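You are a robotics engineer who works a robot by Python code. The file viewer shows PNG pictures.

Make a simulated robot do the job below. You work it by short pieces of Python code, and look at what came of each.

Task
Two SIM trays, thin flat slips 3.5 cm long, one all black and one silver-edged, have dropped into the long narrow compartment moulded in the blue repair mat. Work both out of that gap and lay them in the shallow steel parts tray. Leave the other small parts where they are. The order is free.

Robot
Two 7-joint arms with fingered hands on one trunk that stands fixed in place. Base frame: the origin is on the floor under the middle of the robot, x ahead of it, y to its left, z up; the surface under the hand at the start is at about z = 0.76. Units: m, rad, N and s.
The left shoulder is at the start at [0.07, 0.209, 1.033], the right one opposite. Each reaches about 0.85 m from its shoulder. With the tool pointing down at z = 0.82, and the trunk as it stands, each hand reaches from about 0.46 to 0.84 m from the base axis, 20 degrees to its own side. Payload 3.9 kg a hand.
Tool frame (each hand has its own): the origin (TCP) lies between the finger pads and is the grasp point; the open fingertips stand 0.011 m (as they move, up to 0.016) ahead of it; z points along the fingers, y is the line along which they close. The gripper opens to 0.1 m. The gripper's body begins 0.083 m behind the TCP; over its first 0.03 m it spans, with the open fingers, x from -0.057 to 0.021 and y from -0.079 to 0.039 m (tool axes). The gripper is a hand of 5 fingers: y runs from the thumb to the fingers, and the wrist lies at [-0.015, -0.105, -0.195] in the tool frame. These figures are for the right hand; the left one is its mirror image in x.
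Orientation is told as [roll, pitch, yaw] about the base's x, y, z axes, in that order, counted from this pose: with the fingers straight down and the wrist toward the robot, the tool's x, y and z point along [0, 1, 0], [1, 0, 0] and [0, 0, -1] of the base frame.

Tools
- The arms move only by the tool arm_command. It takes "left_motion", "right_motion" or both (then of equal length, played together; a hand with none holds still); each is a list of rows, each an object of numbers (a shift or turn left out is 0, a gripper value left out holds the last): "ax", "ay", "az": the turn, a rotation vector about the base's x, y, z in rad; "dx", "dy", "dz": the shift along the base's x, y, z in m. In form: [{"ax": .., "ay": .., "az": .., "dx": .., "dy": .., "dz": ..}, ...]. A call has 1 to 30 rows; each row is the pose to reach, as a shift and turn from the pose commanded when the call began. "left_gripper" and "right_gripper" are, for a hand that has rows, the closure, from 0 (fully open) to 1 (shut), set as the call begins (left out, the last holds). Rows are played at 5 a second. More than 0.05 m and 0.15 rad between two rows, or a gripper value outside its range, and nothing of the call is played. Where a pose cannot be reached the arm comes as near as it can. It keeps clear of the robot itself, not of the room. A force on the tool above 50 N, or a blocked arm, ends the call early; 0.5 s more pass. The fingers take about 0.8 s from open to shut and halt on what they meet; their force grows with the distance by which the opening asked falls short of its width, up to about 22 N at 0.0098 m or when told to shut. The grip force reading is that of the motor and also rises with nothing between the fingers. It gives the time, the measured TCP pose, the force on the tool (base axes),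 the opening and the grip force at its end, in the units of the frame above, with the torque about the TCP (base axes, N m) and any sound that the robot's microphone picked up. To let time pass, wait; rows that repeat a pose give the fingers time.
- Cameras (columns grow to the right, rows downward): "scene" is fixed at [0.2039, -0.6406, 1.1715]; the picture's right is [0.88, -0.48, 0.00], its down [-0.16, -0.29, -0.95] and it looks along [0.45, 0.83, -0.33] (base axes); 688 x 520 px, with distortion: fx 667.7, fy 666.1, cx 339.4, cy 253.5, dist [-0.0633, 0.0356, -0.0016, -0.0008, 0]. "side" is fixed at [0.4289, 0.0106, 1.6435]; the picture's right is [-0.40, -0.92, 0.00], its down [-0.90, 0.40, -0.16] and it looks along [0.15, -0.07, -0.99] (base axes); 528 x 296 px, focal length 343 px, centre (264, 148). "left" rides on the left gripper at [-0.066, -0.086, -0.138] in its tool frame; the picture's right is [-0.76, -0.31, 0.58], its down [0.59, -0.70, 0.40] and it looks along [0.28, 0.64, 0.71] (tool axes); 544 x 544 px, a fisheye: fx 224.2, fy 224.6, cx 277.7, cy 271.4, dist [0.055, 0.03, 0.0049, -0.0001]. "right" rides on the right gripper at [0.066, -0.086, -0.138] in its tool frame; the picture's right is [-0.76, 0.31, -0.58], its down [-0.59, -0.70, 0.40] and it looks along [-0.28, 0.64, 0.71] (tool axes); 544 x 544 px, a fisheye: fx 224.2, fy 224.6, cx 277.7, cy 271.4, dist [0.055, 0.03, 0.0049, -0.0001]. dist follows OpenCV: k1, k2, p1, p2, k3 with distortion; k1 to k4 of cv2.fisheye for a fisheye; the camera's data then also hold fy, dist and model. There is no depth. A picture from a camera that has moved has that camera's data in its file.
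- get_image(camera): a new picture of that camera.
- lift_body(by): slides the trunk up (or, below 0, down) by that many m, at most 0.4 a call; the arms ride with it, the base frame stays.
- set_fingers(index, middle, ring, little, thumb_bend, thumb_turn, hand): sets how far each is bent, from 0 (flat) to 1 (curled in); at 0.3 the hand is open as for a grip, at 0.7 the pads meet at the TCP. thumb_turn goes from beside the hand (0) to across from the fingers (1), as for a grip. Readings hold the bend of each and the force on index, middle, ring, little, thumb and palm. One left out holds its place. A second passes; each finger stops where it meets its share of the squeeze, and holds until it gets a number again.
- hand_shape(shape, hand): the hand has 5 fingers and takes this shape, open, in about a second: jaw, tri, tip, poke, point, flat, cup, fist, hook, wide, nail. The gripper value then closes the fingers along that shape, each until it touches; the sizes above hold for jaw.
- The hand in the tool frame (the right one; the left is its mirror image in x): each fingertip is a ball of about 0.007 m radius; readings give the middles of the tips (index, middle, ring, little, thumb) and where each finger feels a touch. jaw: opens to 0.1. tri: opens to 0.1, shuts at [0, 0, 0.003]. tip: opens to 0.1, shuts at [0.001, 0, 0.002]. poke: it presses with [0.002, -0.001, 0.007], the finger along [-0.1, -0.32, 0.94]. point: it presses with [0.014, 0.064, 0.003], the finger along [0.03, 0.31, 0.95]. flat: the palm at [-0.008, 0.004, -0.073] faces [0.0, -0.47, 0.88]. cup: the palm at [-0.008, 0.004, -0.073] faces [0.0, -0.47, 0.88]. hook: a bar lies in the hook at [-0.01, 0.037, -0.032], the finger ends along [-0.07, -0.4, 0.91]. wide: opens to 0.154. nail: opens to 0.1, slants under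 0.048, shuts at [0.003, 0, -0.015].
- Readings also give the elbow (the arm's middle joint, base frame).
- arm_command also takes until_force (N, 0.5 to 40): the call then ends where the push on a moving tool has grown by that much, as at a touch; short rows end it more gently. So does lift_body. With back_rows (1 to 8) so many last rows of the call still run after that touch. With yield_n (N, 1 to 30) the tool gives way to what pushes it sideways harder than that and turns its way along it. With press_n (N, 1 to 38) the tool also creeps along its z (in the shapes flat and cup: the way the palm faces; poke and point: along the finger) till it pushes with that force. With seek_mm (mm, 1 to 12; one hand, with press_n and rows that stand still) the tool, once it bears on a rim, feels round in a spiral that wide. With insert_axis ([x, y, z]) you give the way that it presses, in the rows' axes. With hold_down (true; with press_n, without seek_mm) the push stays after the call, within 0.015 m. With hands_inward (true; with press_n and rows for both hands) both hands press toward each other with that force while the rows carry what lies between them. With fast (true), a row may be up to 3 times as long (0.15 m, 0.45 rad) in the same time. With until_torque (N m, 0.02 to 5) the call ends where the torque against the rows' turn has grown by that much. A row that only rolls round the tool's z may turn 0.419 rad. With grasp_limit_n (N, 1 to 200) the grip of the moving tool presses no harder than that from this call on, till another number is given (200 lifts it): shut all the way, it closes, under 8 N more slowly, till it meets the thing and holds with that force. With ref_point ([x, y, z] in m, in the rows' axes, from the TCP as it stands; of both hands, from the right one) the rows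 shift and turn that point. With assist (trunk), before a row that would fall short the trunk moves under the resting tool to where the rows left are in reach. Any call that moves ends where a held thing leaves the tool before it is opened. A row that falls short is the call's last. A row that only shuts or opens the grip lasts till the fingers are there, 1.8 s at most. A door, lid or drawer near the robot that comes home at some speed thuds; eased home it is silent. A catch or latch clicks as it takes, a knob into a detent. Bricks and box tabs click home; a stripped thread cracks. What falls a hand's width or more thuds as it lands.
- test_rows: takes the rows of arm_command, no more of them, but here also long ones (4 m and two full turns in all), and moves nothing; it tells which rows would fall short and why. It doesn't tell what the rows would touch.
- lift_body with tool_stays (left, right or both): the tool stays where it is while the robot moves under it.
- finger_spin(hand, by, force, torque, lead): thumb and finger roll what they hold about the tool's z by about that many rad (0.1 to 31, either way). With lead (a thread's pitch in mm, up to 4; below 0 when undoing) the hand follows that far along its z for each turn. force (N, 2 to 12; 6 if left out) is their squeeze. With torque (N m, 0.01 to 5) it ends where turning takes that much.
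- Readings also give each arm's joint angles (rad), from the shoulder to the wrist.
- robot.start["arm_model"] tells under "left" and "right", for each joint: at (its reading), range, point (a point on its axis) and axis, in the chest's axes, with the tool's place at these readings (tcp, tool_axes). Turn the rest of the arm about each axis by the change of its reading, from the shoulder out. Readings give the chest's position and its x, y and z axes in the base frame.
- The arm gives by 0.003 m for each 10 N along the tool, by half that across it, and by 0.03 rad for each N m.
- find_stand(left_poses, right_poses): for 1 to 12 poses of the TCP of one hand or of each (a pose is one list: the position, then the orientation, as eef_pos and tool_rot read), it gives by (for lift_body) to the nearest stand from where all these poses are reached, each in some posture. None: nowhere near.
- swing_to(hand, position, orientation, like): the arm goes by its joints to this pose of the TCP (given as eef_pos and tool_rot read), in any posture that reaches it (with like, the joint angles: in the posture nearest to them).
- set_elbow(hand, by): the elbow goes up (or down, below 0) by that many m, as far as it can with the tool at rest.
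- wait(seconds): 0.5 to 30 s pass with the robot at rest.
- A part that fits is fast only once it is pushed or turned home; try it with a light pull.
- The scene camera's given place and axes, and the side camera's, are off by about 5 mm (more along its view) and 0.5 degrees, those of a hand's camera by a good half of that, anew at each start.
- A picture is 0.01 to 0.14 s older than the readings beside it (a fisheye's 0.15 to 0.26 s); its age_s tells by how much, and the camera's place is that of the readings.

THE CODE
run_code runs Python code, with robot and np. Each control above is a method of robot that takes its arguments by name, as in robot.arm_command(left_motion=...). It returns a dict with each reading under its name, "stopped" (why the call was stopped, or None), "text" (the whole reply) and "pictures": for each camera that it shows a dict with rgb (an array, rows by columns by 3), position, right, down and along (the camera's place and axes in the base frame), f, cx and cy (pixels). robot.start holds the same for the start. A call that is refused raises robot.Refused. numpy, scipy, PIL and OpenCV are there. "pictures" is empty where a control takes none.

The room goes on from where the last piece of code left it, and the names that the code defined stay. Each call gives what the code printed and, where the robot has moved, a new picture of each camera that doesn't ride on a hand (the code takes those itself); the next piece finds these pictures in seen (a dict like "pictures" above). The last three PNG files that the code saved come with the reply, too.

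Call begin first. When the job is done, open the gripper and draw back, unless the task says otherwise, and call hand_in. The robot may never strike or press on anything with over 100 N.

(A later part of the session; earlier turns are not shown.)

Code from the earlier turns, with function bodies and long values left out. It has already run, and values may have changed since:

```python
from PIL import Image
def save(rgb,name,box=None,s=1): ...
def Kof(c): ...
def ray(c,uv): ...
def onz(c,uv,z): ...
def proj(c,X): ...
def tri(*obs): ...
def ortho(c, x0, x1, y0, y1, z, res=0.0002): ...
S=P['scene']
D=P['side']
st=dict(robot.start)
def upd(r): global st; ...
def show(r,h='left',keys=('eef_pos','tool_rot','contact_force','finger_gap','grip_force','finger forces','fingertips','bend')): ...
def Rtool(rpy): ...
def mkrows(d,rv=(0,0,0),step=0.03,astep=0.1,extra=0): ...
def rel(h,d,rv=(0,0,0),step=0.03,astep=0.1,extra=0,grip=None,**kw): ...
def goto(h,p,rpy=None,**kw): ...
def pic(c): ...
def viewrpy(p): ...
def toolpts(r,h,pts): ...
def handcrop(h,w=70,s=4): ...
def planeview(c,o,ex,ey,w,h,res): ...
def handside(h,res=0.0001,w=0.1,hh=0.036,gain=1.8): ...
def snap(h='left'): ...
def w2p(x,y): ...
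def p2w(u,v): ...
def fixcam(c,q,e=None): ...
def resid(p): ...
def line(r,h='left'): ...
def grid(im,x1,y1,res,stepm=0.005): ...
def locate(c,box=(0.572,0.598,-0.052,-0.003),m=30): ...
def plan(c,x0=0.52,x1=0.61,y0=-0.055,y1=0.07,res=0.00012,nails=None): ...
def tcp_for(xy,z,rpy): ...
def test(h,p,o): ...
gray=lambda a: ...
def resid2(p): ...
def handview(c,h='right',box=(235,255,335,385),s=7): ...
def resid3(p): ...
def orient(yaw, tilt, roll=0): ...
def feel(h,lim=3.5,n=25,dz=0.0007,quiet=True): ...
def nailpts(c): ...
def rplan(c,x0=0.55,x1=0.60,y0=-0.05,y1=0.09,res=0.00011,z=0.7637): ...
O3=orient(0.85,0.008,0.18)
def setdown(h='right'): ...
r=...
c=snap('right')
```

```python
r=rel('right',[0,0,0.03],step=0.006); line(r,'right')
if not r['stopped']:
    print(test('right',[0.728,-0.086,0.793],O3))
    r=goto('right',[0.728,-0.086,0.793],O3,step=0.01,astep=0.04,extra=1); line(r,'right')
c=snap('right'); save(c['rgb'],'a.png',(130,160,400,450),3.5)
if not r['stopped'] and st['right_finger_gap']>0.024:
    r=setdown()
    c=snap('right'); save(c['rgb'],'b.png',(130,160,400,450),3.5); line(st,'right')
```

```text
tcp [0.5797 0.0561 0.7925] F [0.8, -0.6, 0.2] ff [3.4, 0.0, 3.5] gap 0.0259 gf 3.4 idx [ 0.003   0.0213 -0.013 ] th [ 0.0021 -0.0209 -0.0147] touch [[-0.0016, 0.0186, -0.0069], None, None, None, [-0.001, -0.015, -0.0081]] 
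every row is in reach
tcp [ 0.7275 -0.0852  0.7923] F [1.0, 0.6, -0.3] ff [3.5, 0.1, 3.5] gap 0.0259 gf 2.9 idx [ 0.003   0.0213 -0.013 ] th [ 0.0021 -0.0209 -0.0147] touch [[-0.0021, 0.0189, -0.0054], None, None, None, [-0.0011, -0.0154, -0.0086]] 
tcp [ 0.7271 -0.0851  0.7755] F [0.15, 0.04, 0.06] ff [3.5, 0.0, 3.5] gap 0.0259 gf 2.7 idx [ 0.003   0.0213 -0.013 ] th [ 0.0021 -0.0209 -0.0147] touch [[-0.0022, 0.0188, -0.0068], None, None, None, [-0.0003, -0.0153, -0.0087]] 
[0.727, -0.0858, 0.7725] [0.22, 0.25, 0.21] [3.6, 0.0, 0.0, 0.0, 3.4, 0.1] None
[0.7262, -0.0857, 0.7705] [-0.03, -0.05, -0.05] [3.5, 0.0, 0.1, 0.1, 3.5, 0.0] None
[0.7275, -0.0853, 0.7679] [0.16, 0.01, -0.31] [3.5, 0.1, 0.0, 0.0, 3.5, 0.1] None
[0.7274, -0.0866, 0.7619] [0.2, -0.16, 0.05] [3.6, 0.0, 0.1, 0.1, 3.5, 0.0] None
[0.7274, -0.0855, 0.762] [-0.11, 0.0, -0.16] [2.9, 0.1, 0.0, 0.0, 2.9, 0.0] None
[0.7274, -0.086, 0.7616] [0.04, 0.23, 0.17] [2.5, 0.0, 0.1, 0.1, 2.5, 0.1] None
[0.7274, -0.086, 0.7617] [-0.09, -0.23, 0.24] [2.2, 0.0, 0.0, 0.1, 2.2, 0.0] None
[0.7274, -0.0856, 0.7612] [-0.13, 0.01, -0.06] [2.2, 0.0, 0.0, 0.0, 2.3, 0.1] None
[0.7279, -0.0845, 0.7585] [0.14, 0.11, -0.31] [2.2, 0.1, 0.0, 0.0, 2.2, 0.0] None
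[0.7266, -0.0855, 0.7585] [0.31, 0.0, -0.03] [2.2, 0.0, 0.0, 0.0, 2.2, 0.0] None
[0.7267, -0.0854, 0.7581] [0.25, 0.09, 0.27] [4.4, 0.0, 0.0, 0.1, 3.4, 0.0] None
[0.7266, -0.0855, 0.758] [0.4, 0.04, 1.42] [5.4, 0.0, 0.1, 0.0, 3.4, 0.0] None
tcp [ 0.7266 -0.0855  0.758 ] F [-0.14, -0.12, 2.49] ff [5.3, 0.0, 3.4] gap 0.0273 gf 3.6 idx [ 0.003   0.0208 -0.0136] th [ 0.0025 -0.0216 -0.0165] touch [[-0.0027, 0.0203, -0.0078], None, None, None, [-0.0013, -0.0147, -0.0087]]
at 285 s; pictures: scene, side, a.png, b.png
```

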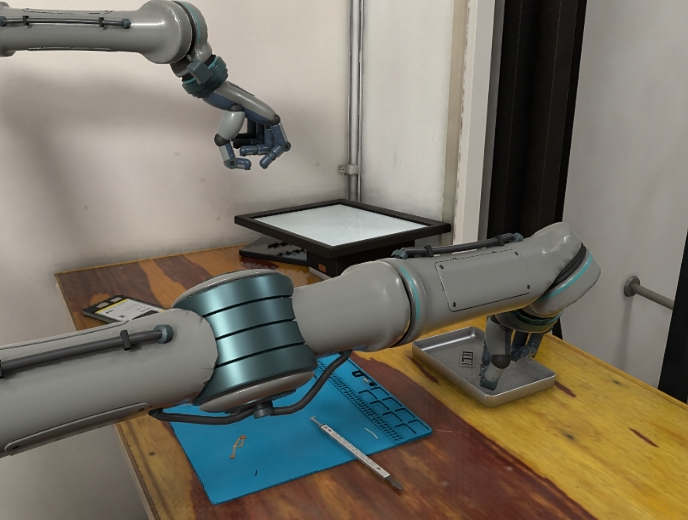

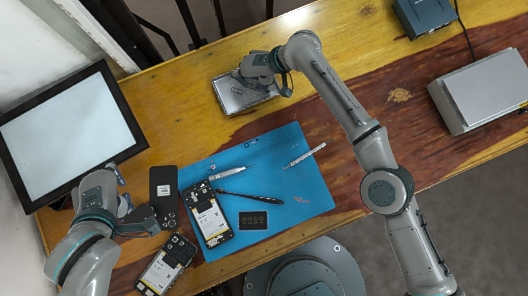

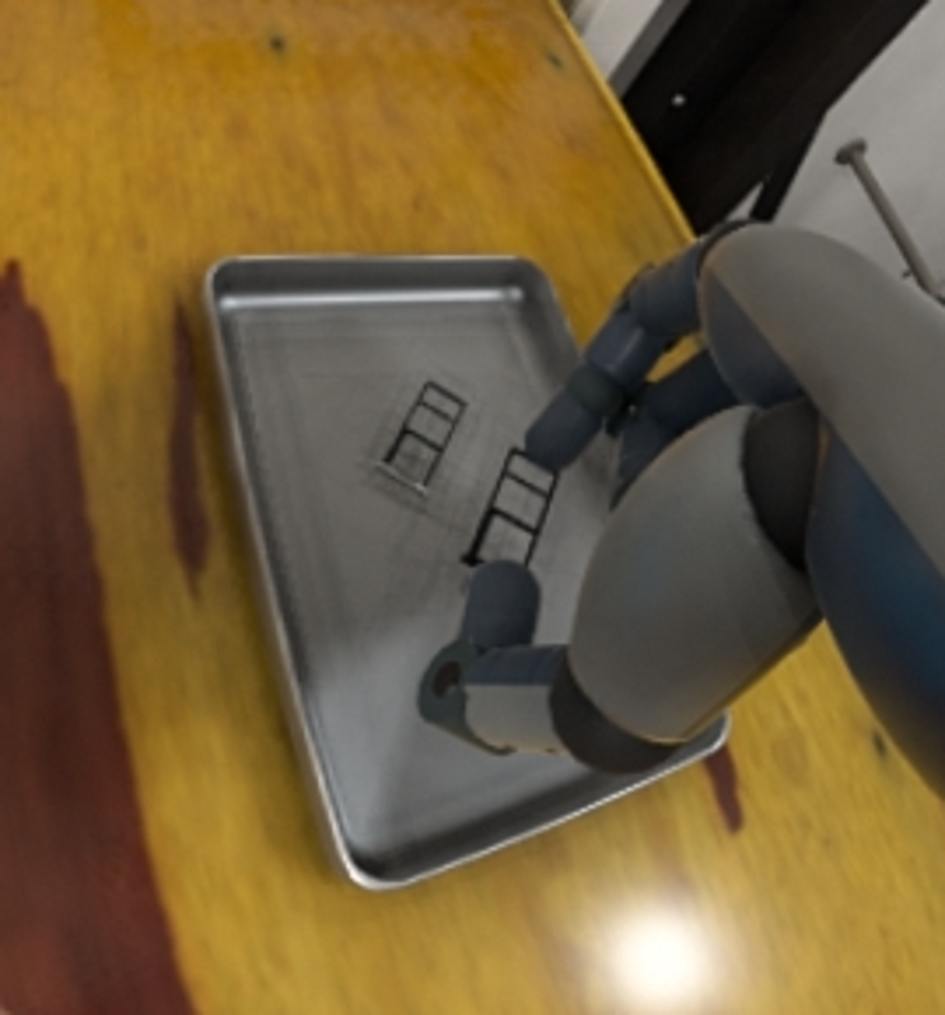

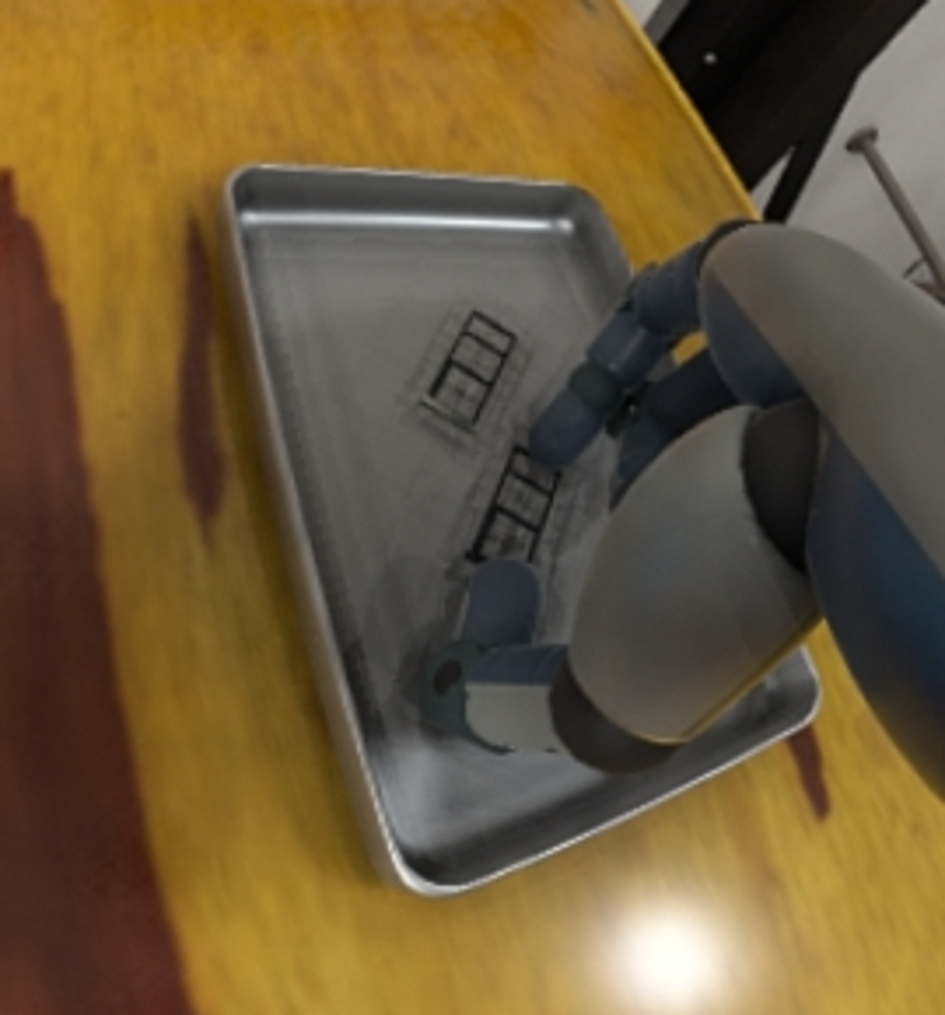

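```python
r=rel('right',[0,0,0.0007],extra=1)
r=rel('right',[0,0,0],grip=0.665,extra=3); line(r,'right')
r=rel('right',[0,0,0.012],step=0.004); r=rel('right',[0,0,0.05],step=0.012,extra=1); line(r,'right')
r=goto('right',[0.70,-0.13,0.85],[0,0,0.3],step=0.02,astep=0.08,extra=1)
c=snap('right'); save(c['rgb'],'a.png',(60,120,360,450),3.2)
r=goto('right',[0.60,-0.30,0.96],[0,0,0.0],step=0.03,extra=1,grip=0.0); line(r,'right')
r=rel('left',[0,0,0.02],grip=0.0,extra=3); line(r,'left')
r=upd(robot.lift_body(by=0.1)); print(r['stopped'],r['right_eef_pos'],r['left_eef_pos'],r['right_elbow'])
upd(robot.wait(seconds=1))
Sn=pic('scene');Dn=pic('side')
save(np.vstack([np.array(Image.fromarray(x['rgb']).crop((60,260,600,520)).resize((1350,650),Image.BICUBIC)) for x in (S,Sn)]),'b.png')
save(np.hstack([np.array(Image.fromarray(x['rgb']).crop((130,40,350,290)).resize((770,875),Image.BICUBIC)) for x in (D,Dn)]),'c.png')
```

```text
tcp [ 0.7265 -0.0855  0.7582] F [0.14, 0.08, 0.69] ff [1.1, 0.0, 0.1] gap 0.0326 gf 0.0 idx [ 0.0029  0.0238 -0.0127] th [ 0.0016 -0.0245 -0.0154] touch [[-0.0028, 0.0225, -0.0068], None, None, None, None] 
tcp [ 0.7258 -0.0852  0.8196] F [0.4, 0.7, -0.3] ff [0.0, 0.1, 0.0] gap 0.0333 gf 0.1 idx [ 0.0019  0.0236 -0.0138] th [ 0.0016 -0.0249 -0.0143] touch None 
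tcp [ 0.6008 -0.2982  0.961 ] F [-0.4, 0.1, 0.4] ff [0.1, 0.0, 0.0] gap 0.0997 gf 0.1 idx [-0.0001  0.0551 -0.0012] th [-0.0002 -0.0573  0.0034] touch None 
tcp [0.5602 0.2495 0.9906] F [0.13, 0.12, -0.03] ff [0.0, 0.0, 0.0] gap 0.0972 gf 0.0 idx [-0.0012  0.0553  0.0003] th [-0.0008 -0.0565  0.0027] touch None 
None [0.6015, -0.2988, 1.0592] [0.5605, 0.2496, 1.0898] [0.1604, -0.3335, 1.2763]
at 299 s; pictures: scene, side, a.png, b.png, c.png
```

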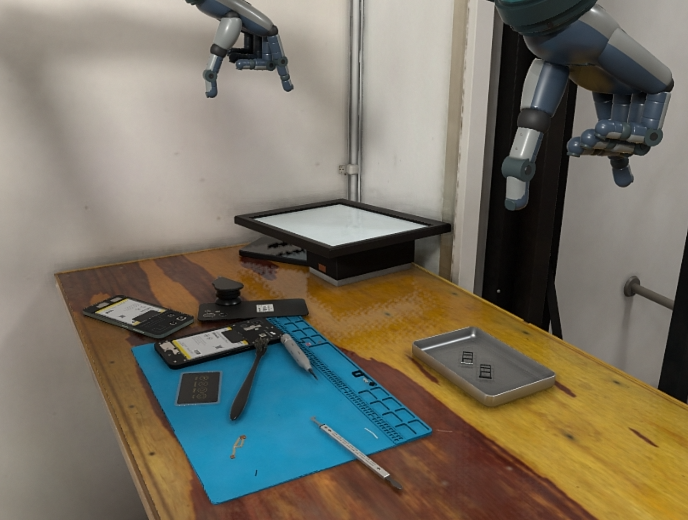

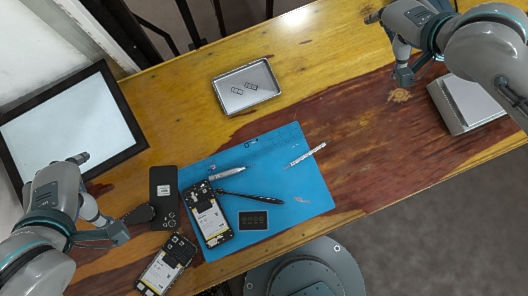

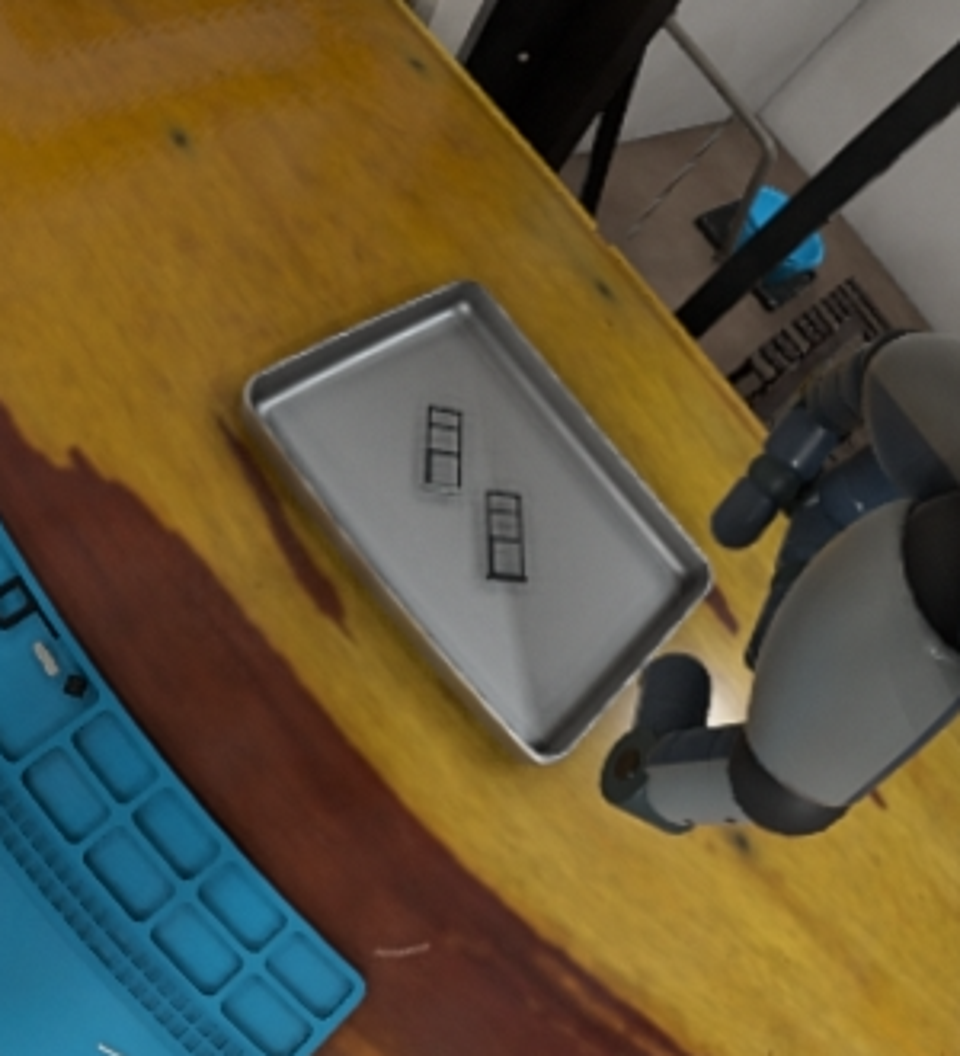

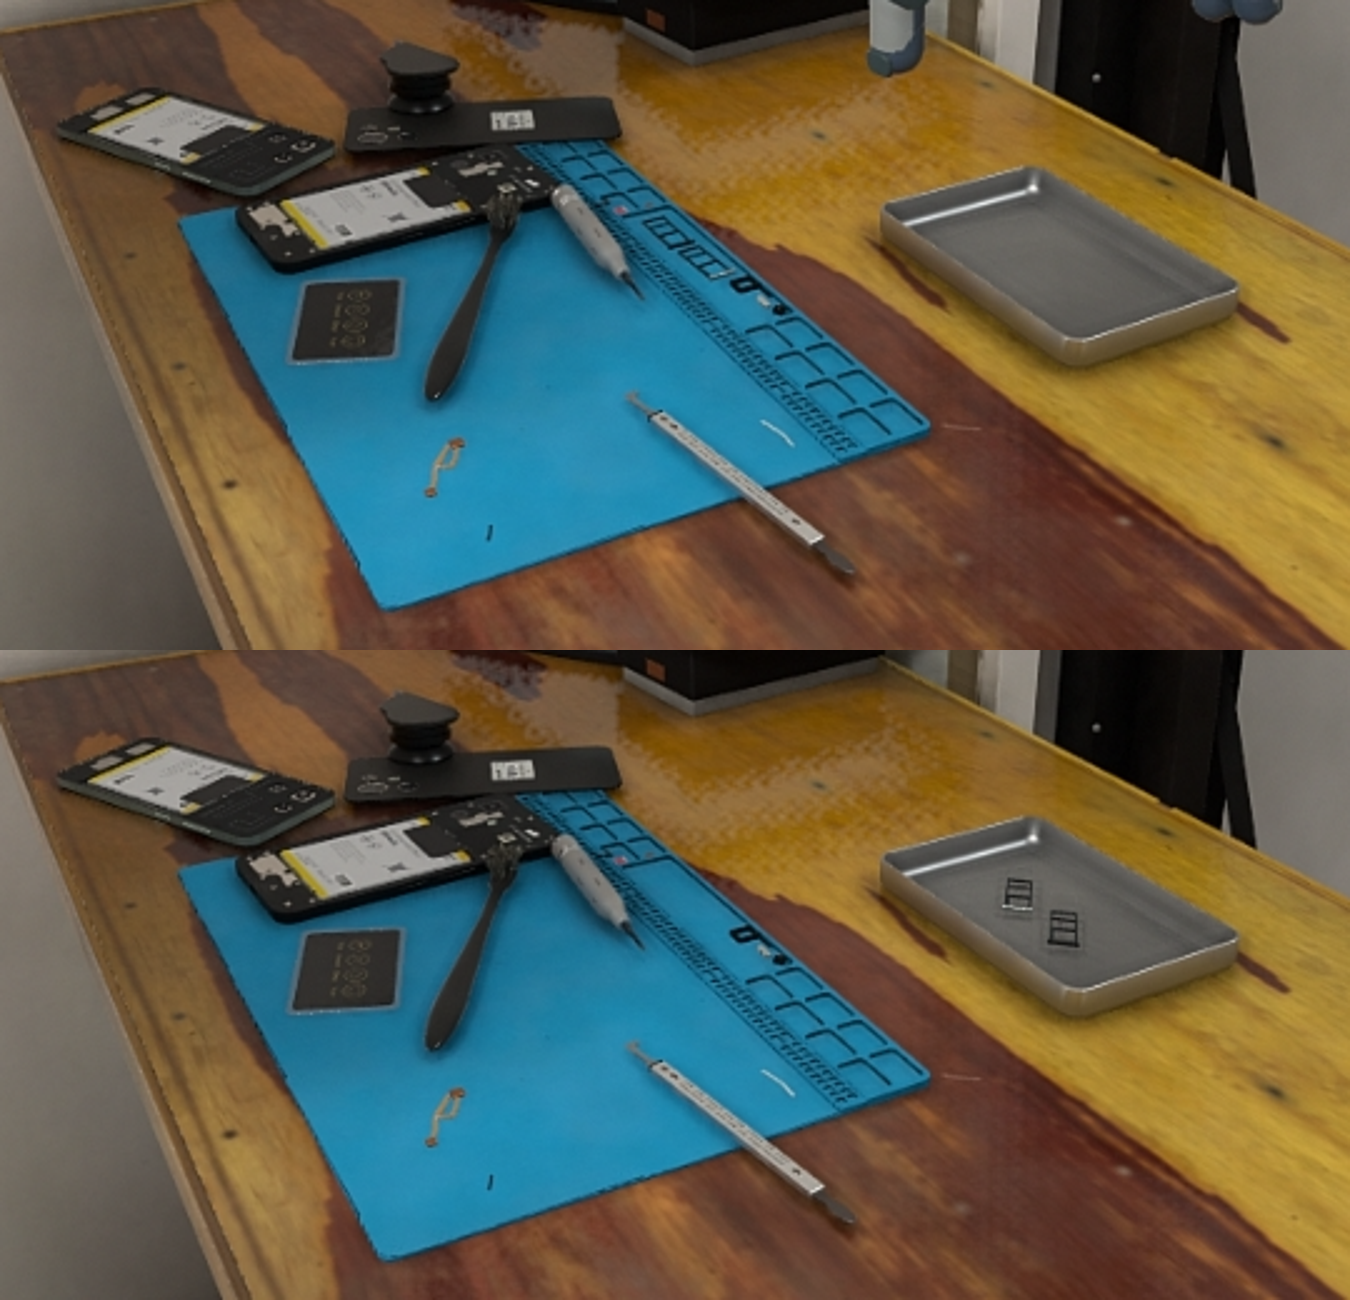

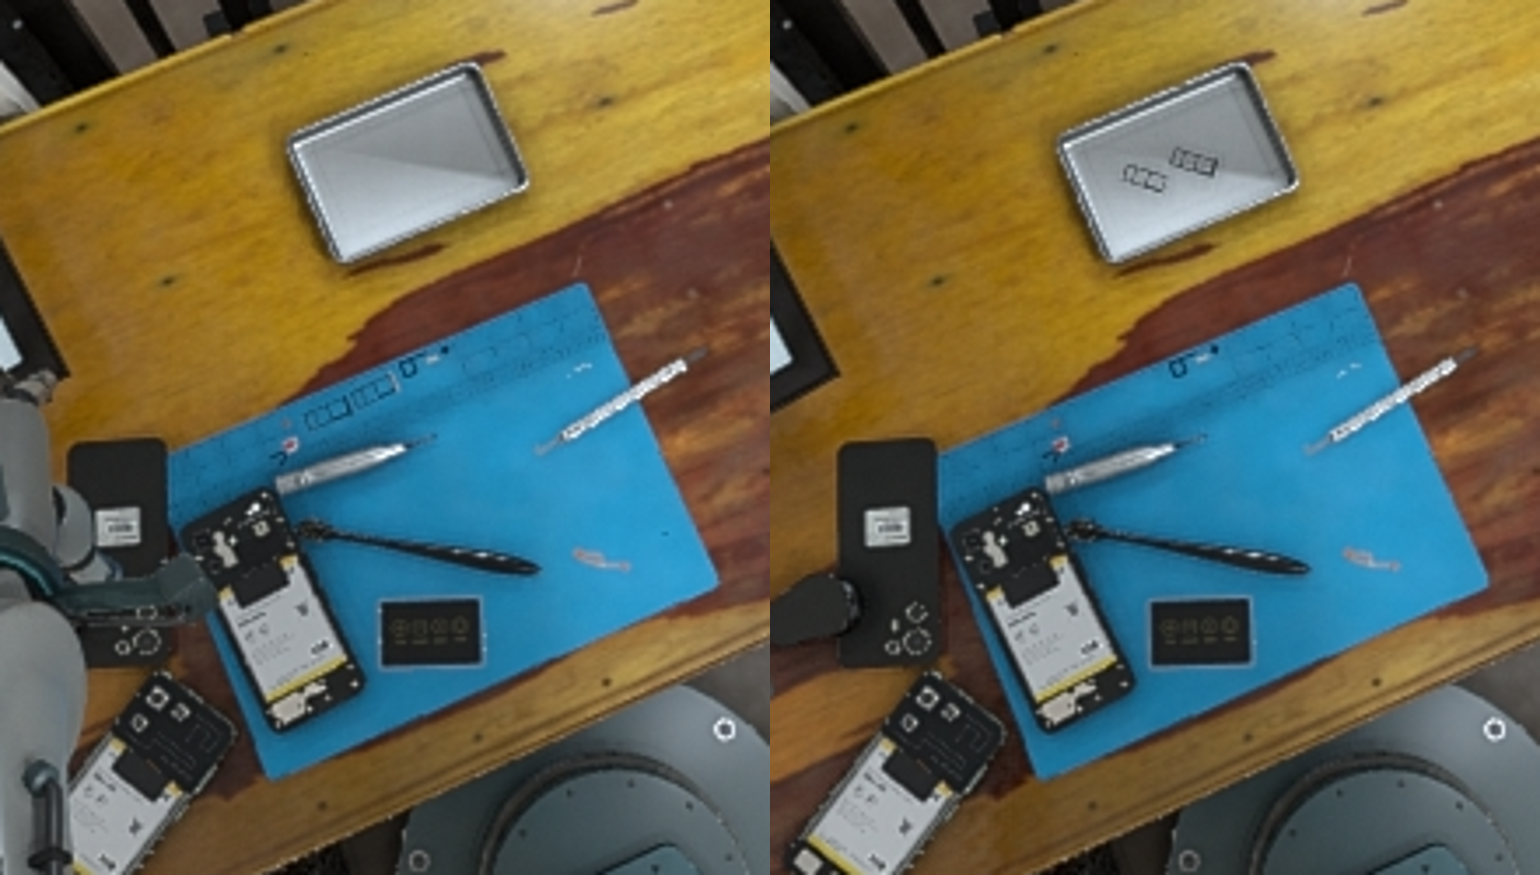

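Request:
hand_in()

```text
Handed in.
```

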